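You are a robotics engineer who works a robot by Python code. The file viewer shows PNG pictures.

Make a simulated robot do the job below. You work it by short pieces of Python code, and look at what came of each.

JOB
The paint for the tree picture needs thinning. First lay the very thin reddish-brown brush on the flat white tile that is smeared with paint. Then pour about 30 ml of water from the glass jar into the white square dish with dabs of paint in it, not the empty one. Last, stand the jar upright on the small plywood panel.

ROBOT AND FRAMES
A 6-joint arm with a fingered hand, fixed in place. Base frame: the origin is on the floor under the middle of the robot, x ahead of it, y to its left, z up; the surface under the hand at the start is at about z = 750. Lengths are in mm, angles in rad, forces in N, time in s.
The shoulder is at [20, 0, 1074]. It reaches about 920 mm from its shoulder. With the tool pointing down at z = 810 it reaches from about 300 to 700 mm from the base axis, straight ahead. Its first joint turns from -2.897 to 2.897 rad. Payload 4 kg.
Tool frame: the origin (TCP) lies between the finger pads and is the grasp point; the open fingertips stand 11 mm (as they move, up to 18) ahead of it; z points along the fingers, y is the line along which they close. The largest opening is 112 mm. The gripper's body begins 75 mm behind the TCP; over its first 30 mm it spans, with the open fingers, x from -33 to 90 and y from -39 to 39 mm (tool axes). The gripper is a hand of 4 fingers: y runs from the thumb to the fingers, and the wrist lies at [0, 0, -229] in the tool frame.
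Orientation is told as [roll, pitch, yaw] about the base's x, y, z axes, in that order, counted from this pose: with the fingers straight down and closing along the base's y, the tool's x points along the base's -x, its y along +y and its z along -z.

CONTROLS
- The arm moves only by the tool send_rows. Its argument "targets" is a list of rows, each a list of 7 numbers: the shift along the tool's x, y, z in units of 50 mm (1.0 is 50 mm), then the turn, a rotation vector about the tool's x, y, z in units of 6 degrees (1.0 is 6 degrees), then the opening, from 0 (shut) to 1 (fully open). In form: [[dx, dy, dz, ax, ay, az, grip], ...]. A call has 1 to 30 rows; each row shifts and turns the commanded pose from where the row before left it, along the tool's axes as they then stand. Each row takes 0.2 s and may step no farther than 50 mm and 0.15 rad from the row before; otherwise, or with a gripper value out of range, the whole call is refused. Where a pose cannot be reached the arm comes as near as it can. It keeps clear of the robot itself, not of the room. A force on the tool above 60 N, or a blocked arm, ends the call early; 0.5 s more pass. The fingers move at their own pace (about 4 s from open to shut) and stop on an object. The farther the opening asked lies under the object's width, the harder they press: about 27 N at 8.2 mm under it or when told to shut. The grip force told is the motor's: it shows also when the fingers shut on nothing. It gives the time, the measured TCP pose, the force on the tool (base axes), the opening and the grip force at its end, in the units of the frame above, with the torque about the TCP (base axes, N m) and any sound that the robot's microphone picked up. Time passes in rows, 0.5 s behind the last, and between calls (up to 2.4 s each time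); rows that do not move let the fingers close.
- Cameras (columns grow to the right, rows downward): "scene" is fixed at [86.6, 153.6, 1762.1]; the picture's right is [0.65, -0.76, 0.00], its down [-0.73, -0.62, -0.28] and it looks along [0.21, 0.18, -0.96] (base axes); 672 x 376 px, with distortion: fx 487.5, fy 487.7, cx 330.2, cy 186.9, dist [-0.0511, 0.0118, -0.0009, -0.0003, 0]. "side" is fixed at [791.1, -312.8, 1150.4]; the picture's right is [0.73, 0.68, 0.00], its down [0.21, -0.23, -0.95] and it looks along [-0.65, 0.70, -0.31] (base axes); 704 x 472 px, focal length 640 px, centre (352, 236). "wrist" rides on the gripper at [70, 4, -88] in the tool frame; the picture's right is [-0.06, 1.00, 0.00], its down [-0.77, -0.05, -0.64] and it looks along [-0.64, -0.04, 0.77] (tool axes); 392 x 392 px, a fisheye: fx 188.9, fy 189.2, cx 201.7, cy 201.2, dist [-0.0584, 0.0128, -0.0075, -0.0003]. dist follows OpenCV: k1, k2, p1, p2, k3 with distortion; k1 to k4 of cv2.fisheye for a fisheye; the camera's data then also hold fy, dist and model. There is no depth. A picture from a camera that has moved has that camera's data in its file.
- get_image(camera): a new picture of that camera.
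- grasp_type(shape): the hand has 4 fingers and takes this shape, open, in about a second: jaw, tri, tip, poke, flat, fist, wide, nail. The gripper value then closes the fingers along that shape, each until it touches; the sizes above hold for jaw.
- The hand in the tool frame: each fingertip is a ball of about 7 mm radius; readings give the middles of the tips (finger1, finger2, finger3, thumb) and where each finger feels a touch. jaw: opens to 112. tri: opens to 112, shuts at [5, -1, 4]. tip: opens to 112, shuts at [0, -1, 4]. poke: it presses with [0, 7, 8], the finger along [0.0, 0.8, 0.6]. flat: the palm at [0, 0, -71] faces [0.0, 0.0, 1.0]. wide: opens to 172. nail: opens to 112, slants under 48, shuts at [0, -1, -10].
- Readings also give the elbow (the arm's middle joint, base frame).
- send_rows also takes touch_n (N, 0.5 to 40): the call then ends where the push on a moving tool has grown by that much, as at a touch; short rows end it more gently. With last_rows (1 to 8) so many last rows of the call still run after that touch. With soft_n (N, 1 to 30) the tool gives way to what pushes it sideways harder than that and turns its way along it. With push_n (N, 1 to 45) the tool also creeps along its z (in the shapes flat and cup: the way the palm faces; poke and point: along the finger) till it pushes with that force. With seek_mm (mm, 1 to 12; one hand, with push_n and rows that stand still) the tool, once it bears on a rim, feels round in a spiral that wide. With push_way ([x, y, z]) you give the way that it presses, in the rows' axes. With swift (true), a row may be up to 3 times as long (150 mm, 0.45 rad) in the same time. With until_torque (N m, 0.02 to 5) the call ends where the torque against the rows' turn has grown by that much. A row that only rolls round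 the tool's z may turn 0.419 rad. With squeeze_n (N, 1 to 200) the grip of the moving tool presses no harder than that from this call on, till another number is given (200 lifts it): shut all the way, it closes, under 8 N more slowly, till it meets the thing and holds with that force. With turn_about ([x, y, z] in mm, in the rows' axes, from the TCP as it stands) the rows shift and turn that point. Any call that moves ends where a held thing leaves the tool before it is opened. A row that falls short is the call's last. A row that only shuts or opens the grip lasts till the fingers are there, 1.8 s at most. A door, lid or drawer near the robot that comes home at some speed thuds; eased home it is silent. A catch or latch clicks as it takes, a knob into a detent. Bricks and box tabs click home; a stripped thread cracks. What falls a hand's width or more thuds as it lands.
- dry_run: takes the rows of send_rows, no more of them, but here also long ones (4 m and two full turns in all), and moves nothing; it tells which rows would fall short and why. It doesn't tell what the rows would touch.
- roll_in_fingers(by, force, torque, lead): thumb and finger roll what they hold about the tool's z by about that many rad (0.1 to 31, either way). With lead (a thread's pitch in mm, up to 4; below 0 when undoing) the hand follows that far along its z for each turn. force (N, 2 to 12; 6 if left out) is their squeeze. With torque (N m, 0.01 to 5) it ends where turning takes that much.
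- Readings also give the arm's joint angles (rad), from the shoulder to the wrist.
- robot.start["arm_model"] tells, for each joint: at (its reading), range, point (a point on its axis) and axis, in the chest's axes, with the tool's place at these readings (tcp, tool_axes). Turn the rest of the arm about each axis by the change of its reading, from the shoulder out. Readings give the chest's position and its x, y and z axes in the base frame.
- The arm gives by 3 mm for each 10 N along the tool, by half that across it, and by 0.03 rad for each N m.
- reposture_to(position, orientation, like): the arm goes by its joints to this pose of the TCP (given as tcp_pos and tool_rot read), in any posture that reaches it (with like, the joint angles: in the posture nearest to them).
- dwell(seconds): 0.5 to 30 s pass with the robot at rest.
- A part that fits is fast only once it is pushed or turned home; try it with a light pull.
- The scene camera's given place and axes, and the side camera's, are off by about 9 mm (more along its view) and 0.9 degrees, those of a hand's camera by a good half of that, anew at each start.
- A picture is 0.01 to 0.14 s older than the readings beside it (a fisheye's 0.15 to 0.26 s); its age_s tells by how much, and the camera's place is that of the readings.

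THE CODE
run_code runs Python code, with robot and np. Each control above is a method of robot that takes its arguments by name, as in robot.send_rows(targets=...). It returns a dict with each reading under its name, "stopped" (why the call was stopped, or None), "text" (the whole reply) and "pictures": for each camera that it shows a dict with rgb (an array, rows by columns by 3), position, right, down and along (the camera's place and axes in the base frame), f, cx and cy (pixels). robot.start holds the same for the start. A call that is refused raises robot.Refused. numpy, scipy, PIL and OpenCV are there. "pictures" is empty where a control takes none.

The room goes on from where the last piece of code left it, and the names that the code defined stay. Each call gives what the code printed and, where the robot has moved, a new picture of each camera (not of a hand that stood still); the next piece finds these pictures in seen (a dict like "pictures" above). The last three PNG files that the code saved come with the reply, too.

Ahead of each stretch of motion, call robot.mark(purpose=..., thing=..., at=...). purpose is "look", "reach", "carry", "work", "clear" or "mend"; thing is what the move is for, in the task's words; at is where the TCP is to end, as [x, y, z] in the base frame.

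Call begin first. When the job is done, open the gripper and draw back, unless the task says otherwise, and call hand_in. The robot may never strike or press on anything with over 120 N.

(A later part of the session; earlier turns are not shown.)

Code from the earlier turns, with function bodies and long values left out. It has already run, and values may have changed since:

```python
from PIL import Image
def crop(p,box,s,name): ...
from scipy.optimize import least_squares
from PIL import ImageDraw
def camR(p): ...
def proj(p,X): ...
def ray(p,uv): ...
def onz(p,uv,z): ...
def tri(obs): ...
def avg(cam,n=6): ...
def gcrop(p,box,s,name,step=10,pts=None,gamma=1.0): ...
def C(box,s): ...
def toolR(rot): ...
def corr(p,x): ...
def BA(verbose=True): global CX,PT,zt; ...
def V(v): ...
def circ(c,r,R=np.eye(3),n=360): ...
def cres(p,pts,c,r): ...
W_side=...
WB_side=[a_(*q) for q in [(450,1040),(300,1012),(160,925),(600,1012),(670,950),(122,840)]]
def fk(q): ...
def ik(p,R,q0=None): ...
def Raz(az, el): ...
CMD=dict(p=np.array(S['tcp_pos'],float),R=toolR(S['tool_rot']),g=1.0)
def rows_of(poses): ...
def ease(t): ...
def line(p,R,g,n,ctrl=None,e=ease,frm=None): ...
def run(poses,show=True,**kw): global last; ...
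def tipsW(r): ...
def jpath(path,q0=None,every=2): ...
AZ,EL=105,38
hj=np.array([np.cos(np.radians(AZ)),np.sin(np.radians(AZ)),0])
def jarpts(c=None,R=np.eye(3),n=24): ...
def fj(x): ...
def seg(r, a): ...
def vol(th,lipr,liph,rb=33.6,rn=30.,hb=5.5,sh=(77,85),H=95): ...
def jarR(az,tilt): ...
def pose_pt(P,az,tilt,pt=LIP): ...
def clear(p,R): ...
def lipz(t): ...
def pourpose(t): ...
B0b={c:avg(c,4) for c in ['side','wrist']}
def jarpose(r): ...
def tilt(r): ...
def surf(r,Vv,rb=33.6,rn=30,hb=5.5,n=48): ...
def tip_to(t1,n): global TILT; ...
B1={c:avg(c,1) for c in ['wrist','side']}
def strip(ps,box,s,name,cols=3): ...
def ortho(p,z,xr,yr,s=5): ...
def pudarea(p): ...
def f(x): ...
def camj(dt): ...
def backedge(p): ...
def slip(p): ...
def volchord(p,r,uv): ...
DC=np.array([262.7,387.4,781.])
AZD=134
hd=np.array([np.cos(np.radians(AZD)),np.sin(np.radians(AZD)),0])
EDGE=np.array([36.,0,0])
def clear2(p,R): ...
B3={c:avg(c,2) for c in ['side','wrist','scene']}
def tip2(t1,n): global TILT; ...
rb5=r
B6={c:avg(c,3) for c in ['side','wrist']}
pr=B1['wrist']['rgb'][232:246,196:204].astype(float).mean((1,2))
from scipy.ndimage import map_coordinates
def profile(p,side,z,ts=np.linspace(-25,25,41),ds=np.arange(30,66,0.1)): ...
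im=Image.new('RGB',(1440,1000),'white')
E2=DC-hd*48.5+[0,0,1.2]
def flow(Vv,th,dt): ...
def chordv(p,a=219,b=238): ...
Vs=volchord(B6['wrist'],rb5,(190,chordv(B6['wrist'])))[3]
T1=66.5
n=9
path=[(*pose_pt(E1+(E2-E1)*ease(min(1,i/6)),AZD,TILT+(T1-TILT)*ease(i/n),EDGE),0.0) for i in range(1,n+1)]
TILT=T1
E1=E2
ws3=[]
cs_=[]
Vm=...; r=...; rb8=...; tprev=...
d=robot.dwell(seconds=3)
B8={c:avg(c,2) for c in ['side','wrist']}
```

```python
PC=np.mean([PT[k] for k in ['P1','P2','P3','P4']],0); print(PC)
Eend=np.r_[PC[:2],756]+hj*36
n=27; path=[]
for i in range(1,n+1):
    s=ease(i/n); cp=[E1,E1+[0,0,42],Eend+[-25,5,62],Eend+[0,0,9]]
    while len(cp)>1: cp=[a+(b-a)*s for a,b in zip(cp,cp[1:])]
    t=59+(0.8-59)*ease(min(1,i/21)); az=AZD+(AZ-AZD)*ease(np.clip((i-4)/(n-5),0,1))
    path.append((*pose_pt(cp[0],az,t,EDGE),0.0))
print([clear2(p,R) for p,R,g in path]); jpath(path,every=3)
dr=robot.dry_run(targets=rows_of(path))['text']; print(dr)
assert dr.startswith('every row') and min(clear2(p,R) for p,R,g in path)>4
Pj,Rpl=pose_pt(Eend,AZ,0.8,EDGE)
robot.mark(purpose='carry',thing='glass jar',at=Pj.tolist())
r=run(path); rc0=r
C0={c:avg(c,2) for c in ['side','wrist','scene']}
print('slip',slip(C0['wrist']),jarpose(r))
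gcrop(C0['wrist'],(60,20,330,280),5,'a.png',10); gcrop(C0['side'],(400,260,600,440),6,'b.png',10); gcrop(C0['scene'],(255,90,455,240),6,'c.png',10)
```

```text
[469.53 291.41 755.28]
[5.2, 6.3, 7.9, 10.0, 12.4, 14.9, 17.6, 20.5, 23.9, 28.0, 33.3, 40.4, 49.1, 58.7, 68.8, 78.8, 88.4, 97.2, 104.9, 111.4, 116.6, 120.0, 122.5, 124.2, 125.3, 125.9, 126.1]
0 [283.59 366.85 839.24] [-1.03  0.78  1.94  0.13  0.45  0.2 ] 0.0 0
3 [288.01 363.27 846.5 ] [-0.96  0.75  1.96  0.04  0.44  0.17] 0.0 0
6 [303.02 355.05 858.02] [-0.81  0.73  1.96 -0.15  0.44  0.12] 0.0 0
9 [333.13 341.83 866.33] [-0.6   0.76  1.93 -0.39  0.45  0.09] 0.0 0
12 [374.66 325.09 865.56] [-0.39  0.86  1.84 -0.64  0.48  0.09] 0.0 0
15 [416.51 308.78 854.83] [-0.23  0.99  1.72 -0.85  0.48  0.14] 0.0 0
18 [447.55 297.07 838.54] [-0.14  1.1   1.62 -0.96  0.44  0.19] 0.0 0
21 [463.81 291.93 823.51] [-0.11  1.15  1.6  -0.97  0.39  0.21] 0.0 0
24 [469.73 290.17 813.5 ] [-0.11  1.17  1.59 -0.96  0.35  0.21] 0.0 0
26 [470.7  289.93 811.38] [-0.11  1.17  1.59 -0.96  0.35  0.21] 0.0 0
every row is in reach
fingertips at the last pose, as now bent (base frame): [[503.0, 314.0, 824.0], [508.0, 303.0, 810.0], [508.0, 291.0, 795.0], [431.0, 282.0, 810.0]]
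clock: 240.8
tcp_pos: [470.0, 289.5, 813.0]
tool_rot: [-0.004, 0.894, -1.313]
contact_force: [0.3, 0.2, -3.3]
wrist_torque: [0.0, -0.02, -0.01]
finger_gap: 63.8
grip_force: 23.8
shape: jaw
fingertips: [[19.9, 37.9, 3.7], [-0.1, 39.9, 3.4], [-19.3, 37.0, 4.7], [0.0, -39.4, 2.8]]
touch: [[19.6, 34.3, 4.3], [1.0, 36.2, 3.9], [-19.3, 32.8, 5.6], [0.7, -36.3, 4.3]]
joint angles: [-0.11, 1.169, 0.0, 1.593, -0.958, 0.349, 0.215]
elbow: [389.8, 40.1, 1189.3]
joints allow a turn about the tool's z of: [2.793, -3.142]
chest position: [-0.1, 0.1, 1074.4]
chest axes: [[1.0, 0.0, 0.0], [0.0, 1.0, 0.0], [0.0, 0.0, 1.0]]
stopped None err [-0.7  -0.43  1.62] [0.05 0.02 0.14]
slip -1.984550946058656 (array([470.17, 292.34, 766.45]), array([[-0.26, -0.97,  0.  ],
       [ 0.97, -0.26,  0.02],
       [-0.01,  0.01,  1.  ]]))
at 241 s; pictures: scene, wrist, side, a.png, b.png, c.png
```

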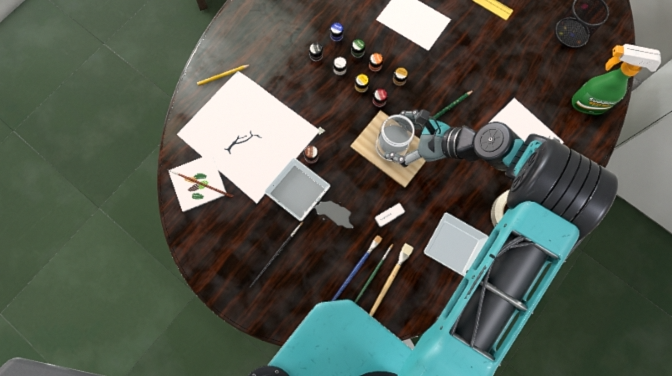

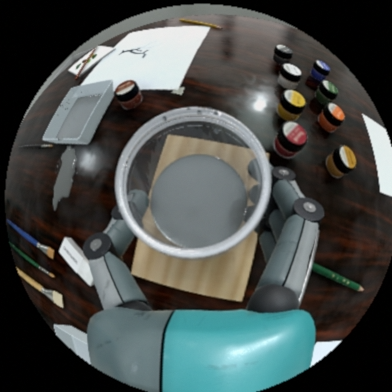

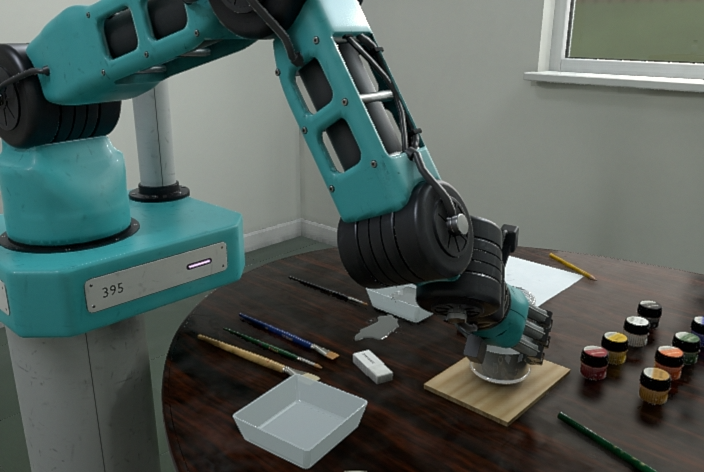

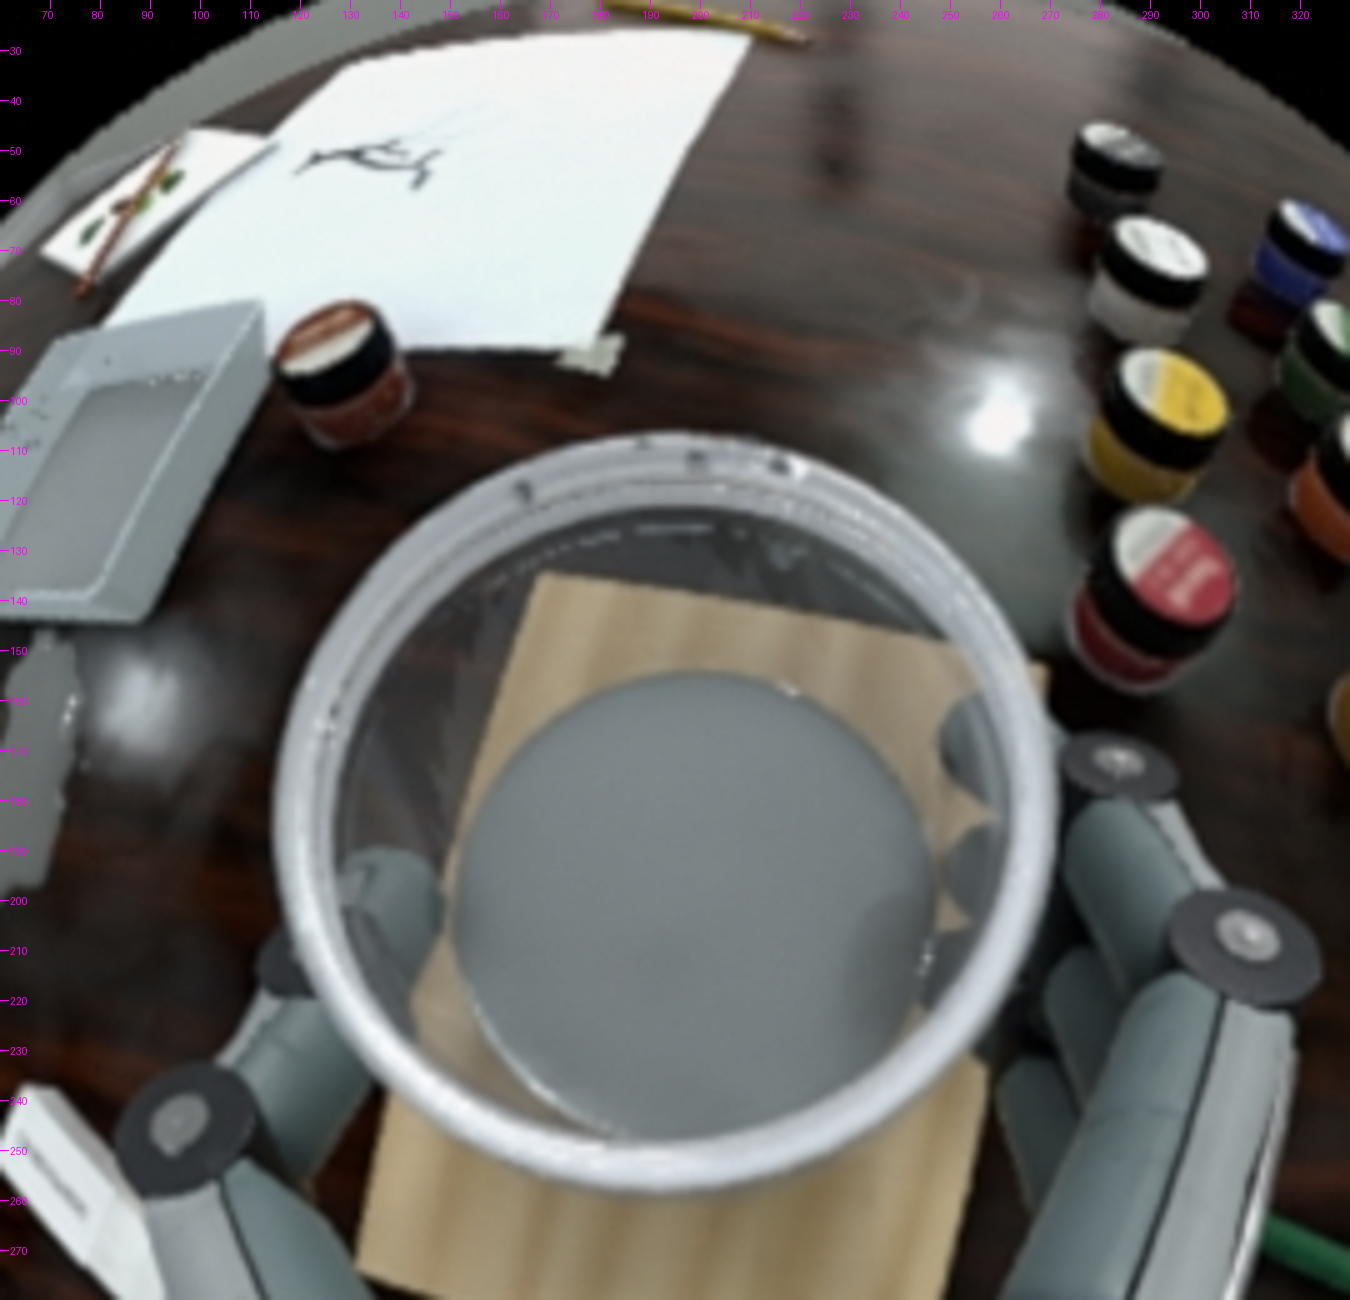

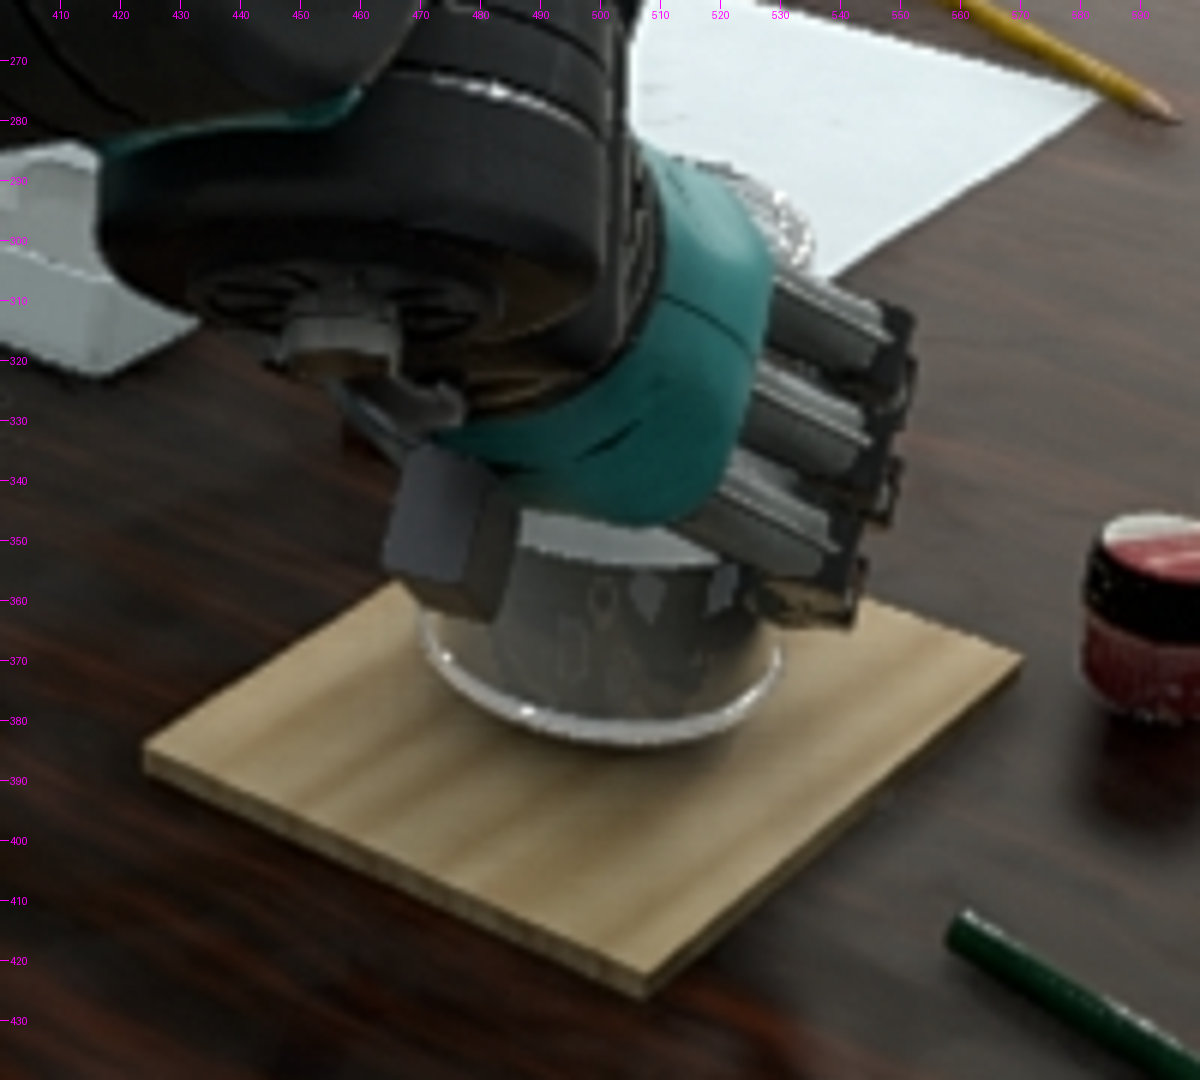

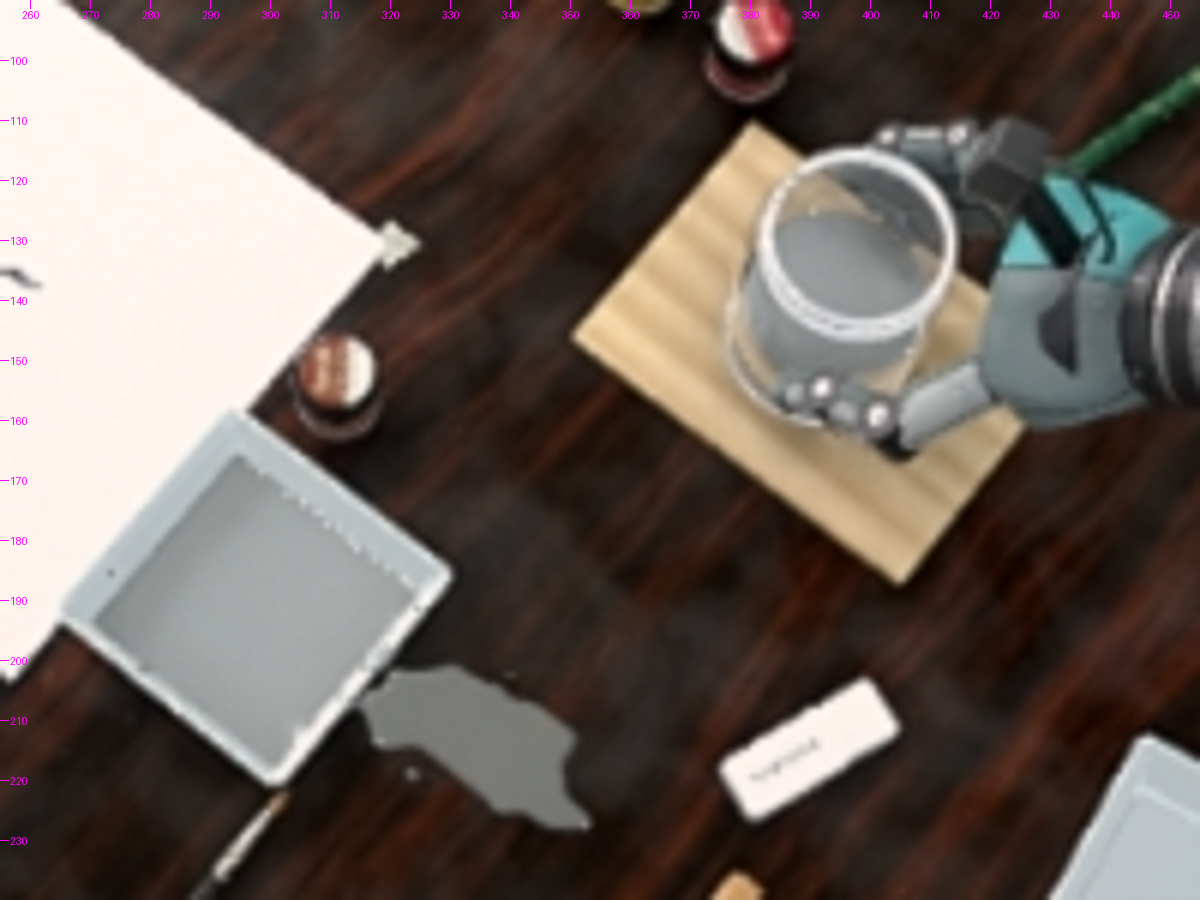

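```python
Rl=pose_pt(Eend,AZ,1.8,EDGE)[1]
p0=CMD['p'].copy(); tgt=p0+[0,0,-14]
path=line(p0+[0,0,-7],Rl,0.0,3,e=lambda t:t); path+=line(tgt,Rl,0.0,7,e=lambda t:t,frm=path[-1])
robot.mark(purpose='carry',thing='glass jar',at=(p0+[0,0,-10]).tolist())
r=run(path,touch_n=3.0); rc1=r
print(robot.dwell(seconds=1)['mean force'])
C1={c:avg(c,1) for c in ['side','wrist']}; print(slip(C1['wrist']))
gcrop(C1['side'],(400,260,600,440),6,'b.png',10)
```

```text
clock: 242.9
tcp_pos: [470.3, 290.3, 802.6]
tool_rot: [0.01, 0.876, -1.304]
contact_force: [-0.1, -1.1, -2.5]
wrist_torque: [-0.01, 0.0, -0.01]
finger_gap: 63.1
grip_force: 24.2
shape: jaw
fingertips: [[19.9, 37.9, 3.7], [-0.1, 39.9, 3.4], [-19.3, 37.0, 4.7], [0.0, -39.4, 2.8]]
touch: [[19.0, 33.6, 4.0], [0.1, 36.6, 3.9], [-18.7, 32.6, 6.0], [0.4, -35.9, 4.3]]
joint angles: [-0.115, 1.18, 0.0, 1.593, -0.937, 0.339, 0.199]
elbow: [393.2, 43.4, 1188.5]
joints allow a turn about the tool's z of: [2.793, -3.142]
chest position: [-0.1, 0.1, 1074.4]
chest axes: [[1.0, 0.0, 0.0], [0.0, 1.0, 0.0], [0.0, 0.0, 1.0]]
stopped in row 8: the force on the tool changed by as much as was asked; the commanded pose now lies on the row's line, as far along as the tool got
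stopped stopped in row 8: the force on the tool changed by as much as was asked; the commanded pose now lies on the row's line, as far along as the tool got err [-0.4   0.37  5.22] [-0.35 -0.01 -0.18]
[0.05, -0.03, -2.49]
-1.2211973912916125
at 244 s; pictures: scene, wrist, side, b.png
```

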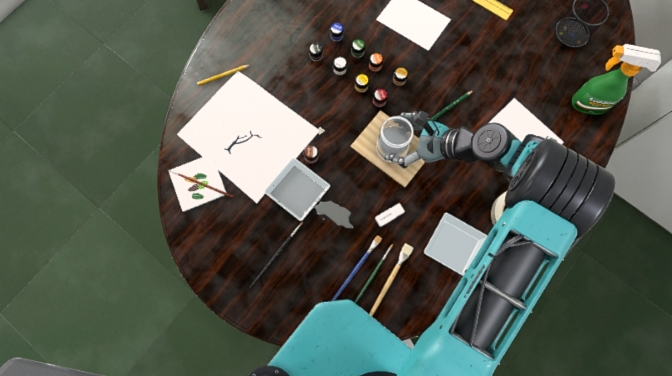

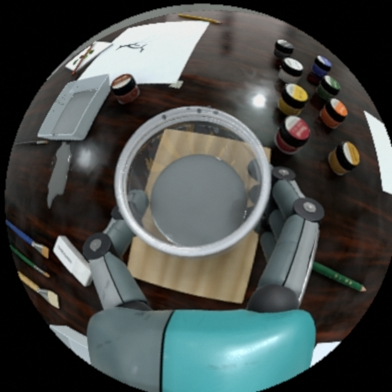

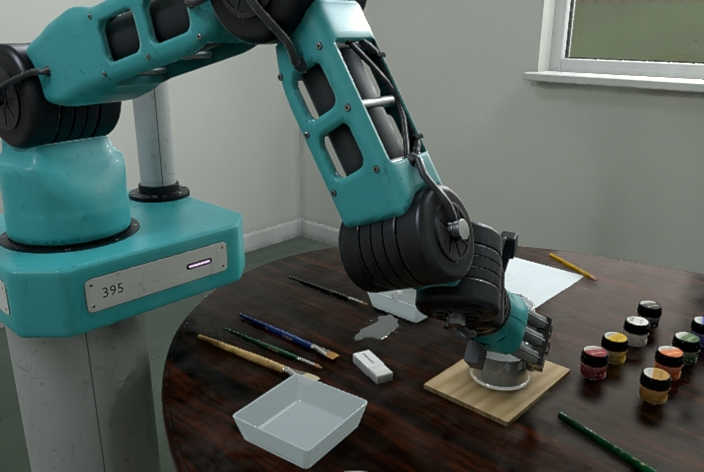

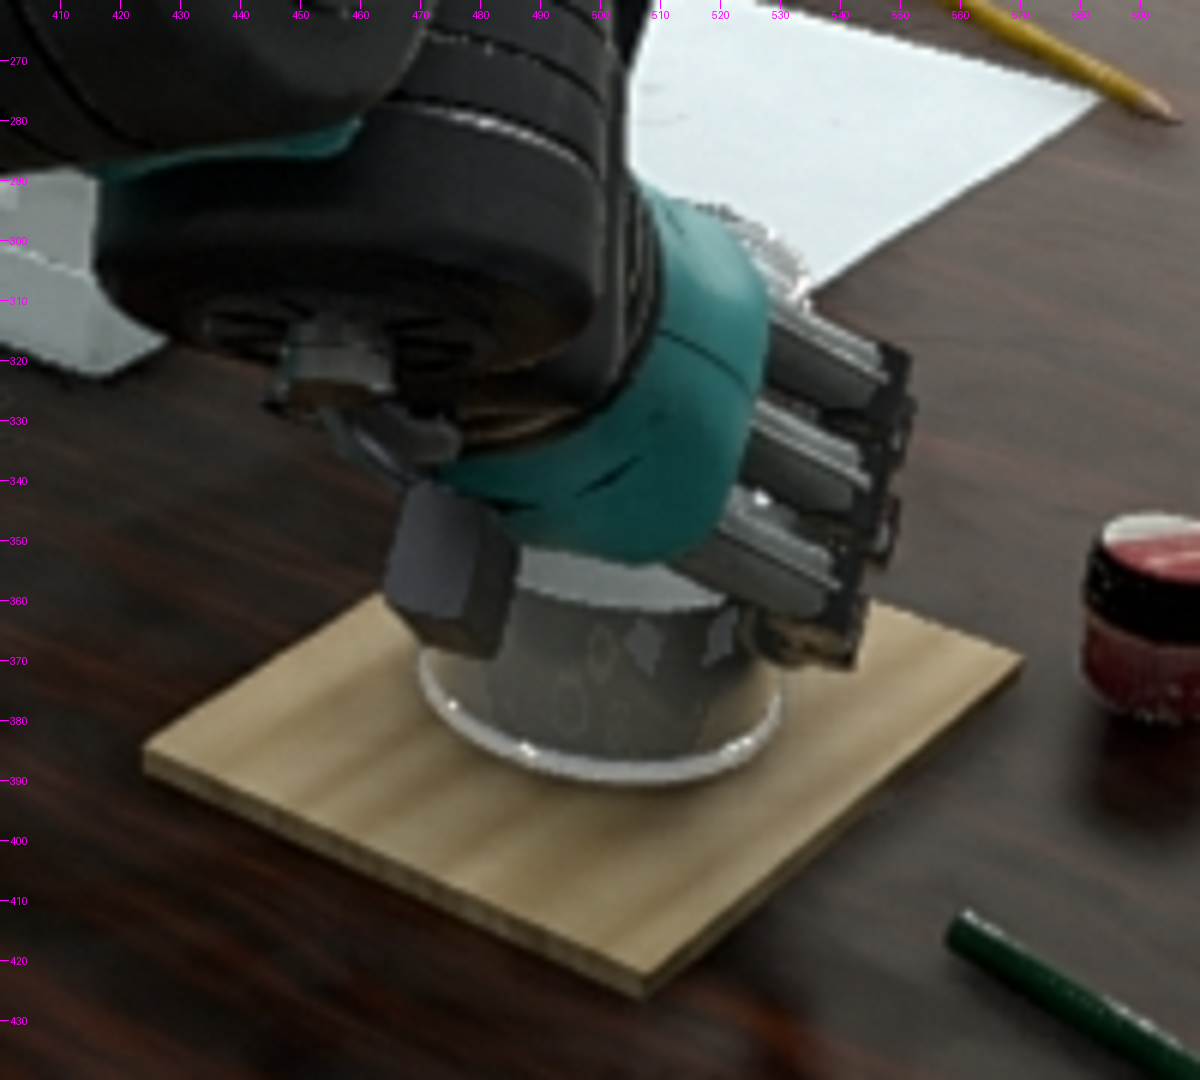

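```python
p=CMD['p']+[0,0,-1.0]; R_=CMD['R']
robot.mark(purpose='carry',thing='glass jar',at=p.tolist())
r=run([(p,R_,0.0)]*4,show=False); print(r.get('mean force'),r['tcp_pos'])
if r['mean force'][2]>-1.8:
    robot.mark(purpose='clear',thing='glass jar',at=p.tolist())
    r=run([(p,R_,98/112)])
```

```text
stopped None err [0.  0.2 0.9] [0. 0. 0.]
[0.04, -0.3, -1.43] [470.3, 290.5, 802.5]
clock: 246.5
tcp_pos: [470.5, 289.9, 802.4]
tool_rot: [0.01, 0.876, -1.304]
contact_force: [0.1, -0.2, 0.5]
mean force: [0.17, -0.24, -0.03]
wrist_torque: [0.02, -0.03, 0.02]
finger_gap: 96.6
grip_force: 0.0
shape: jaw
fingertips: [[19.4, 54.6, 5.1], [-0.2, 56.4, 4.8], [-19.4, 55.0, 3.9], [0.4, -57.3, 3.4]]
joint angles: [-0.115, 1.182, 0.0, 1.592, -0.937, 0.339, 0.199]
elbow: [389.6, 42.7, 1187.3]
joints allow a turn about the tool's z of: [2.793, -3.142]
chest position: [-0.1, 0.1, 1074.4]
chest axes: [[1.0, 0.0, 0.0], [0.0, 1.0, 0.0], [0.0, 0.0, 1.0]]
stopped None err [ 0.2 -0.4  0.8] [0. 0. 0.]
at 247 s; pictures: scene, wrist, side
```

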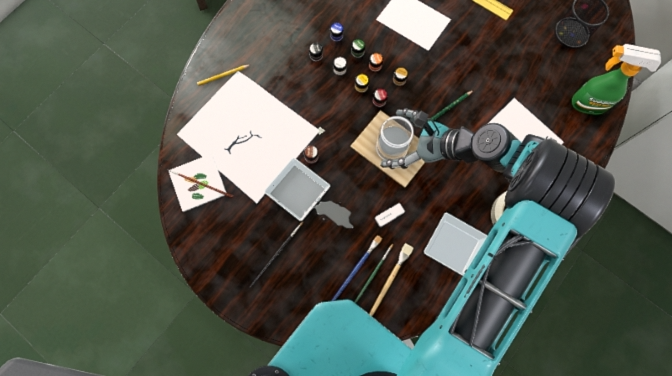

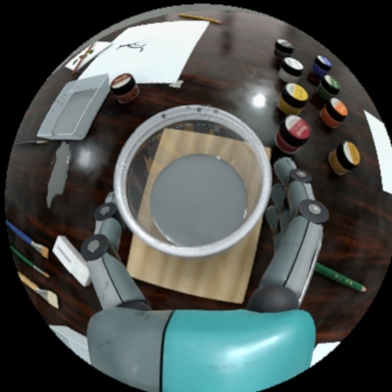

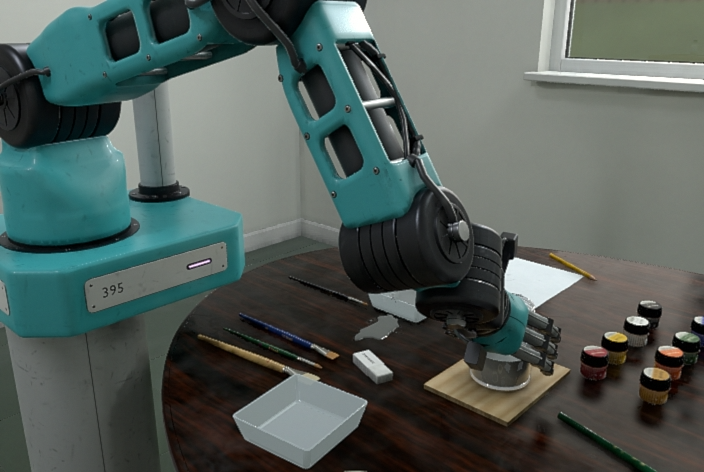

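```python
p=CMD['p'].copy(); end=p-hj*105+[0,0,165]
path=line(end,CMD['R'],1.0,12,ctrl=[p-hj*65+[0,0,60]]); path=[(a,b,1.0) for a,b,g in path]
print(robot.dry_run(targets=rows_of(path))['text'])
robot.mark(purpose='clear',thing='glass jar',at=end.tolist())
r=run(path,show=False)
F={c:avg(c,3) for c in ['side','wrist','scene']}
gcrop(F['side'],(455,280,550,400),9,'a.png',10); gcrop(F['side'],(335,230,520,355),7,'b.png',10); gcrop(F['scene'],(150,0,660,300),2.8,'c.png',0)
```

```text
every row is in reach
fingertips at the last pose, as now bent (base frame): [[547.0, 219.0, 979.0], [552.0, 207.0, 964.0], [554.0, 194.0, 950.0], [443.0, 177.0, 965.0]]
stopped None err [0.22 1.62 2.4 ] [0. 0. 0.]
at 249 s; pictures: scene, wrist, side, a.png, b.png, c.png
```

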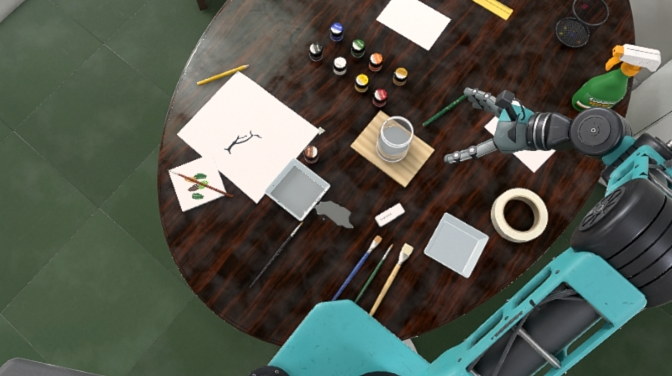

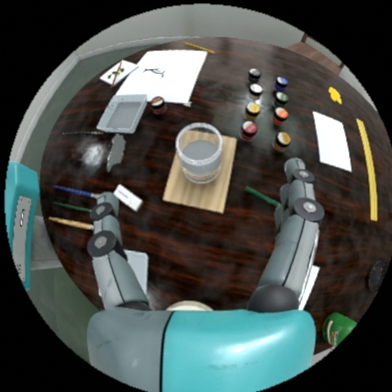

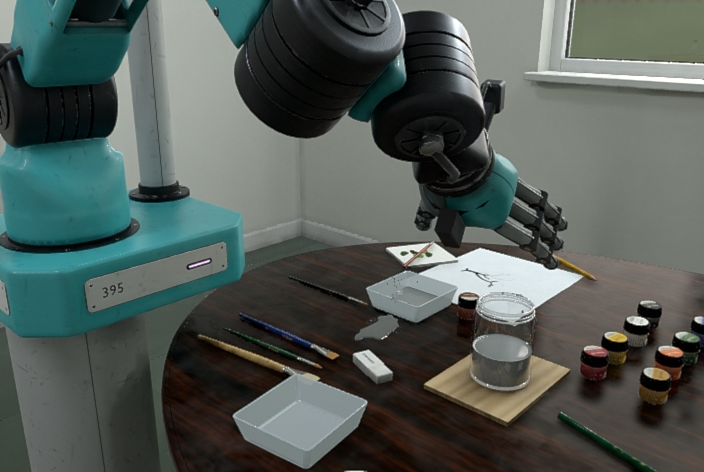

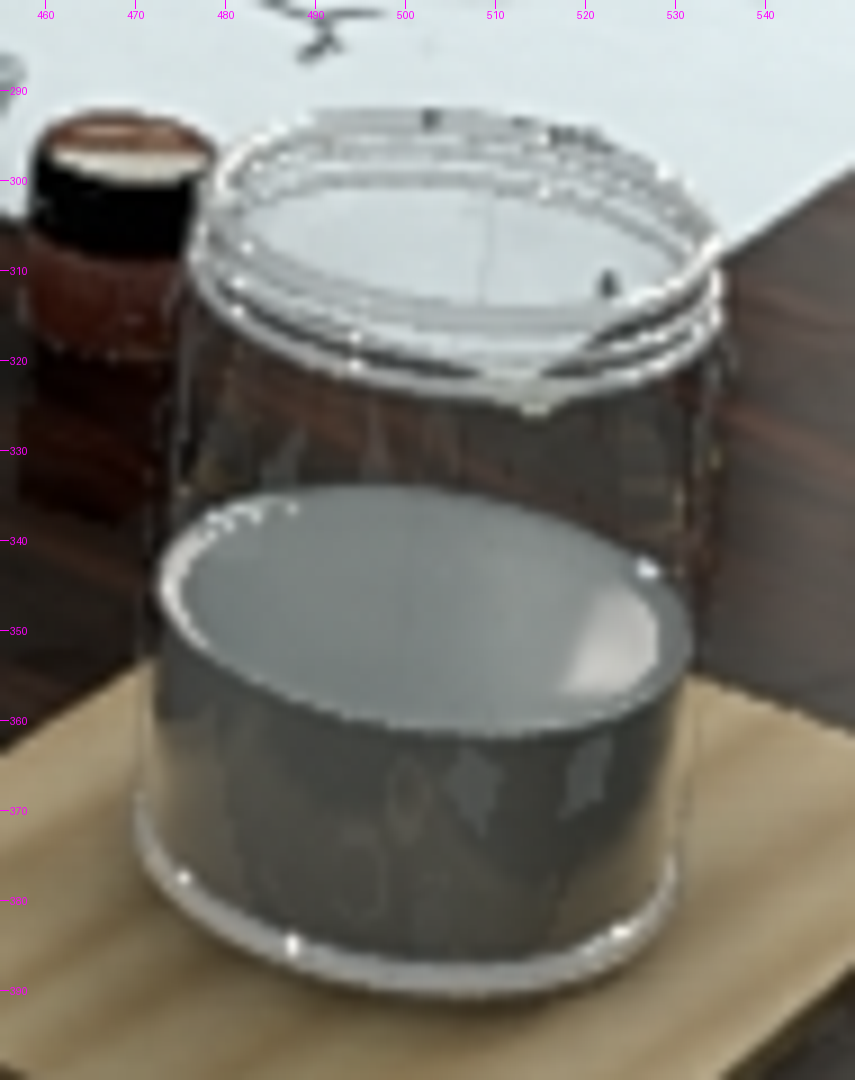

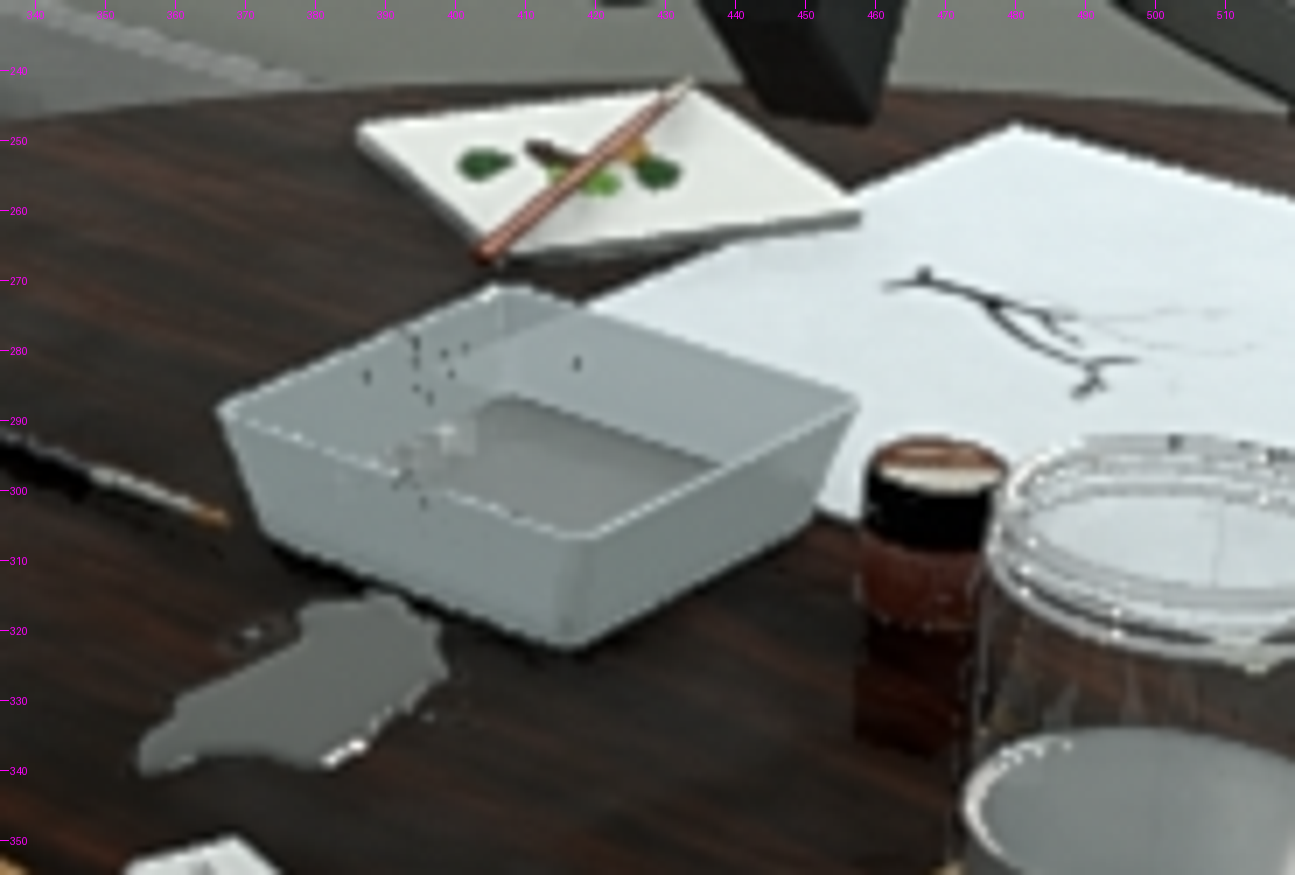

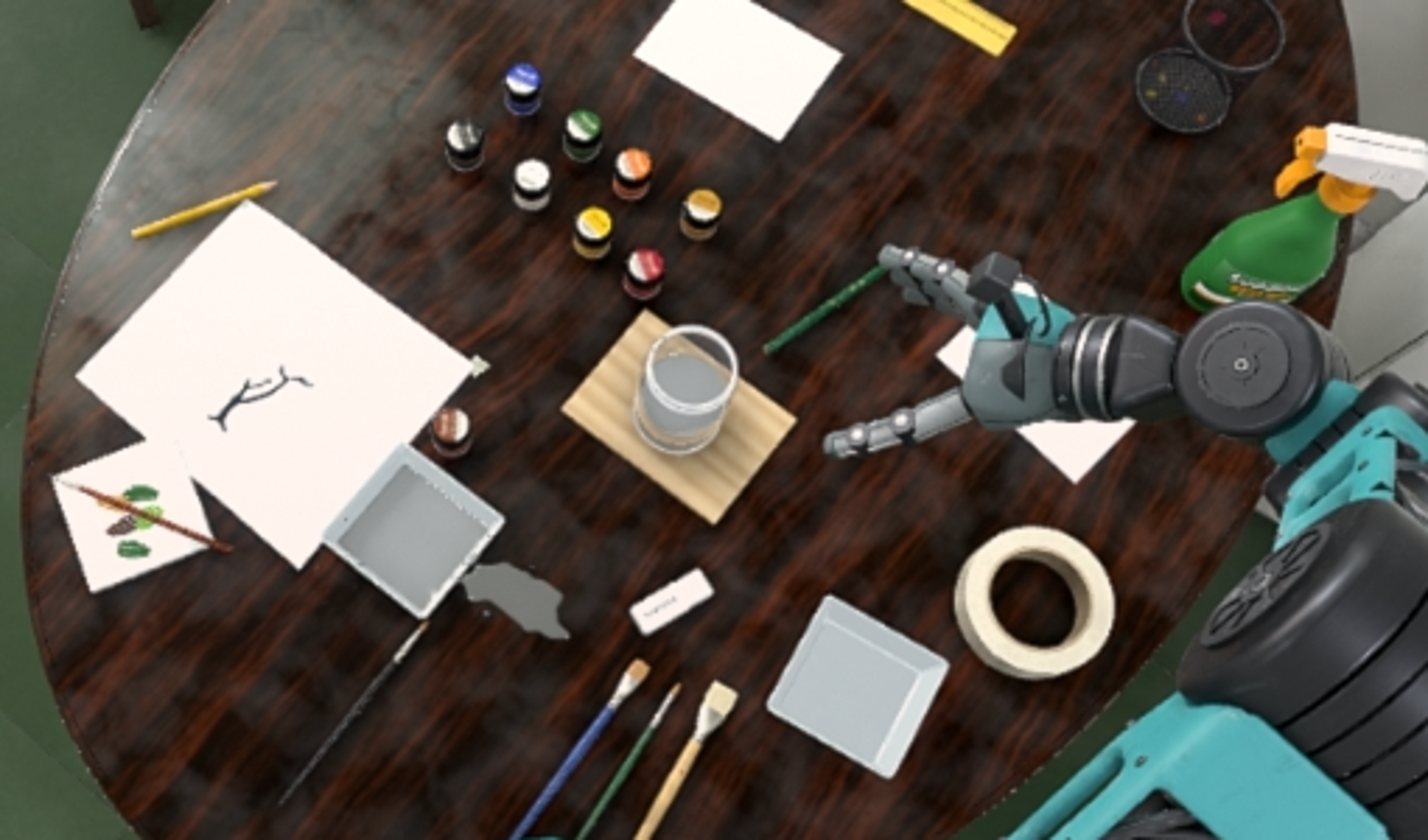

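```python
f_=C((455,280),9)
Wn=[f_(*q) for q in [(158,585),(693,640),(495,738),(350,720),(230,672),(620,720),(390,485),(540,512),(640,565),(250,502)]]
WBn=[f_(*q) for q in [(465,964),(330,946),(200,873),(580,945),(655,895)]]
def depth(W,WB,zb,c0):
    s=least_squares(lambda x:np.r_[cres(V('side'),W,np.r_[x[:2],x[2]],x[3]),cres(V('side'),WB,np.r_[x[:2],zb],x[3])],[*c0,800,33.5]); return s.x,s.x[2]-zb
a=depth(W_side,WB_side,756,[470,180]); b=depth(Wn,WBn,762,[470,292]); print(a,b,(a[1]-b[1])*np.pi*33.5**2/1000)
```

```text
(array([470.92, 179.74, 798.21,  33.53]), np.float64(42.21425085555052)) (array([470.15, 292.91, 793.96,  34.  ]), np.float64(31.956673466961092)) 36.16465188171302
at 249 s; pictures: none, as the robot has not moved
```

Request:
hand_in()

```text
Handed in.
```

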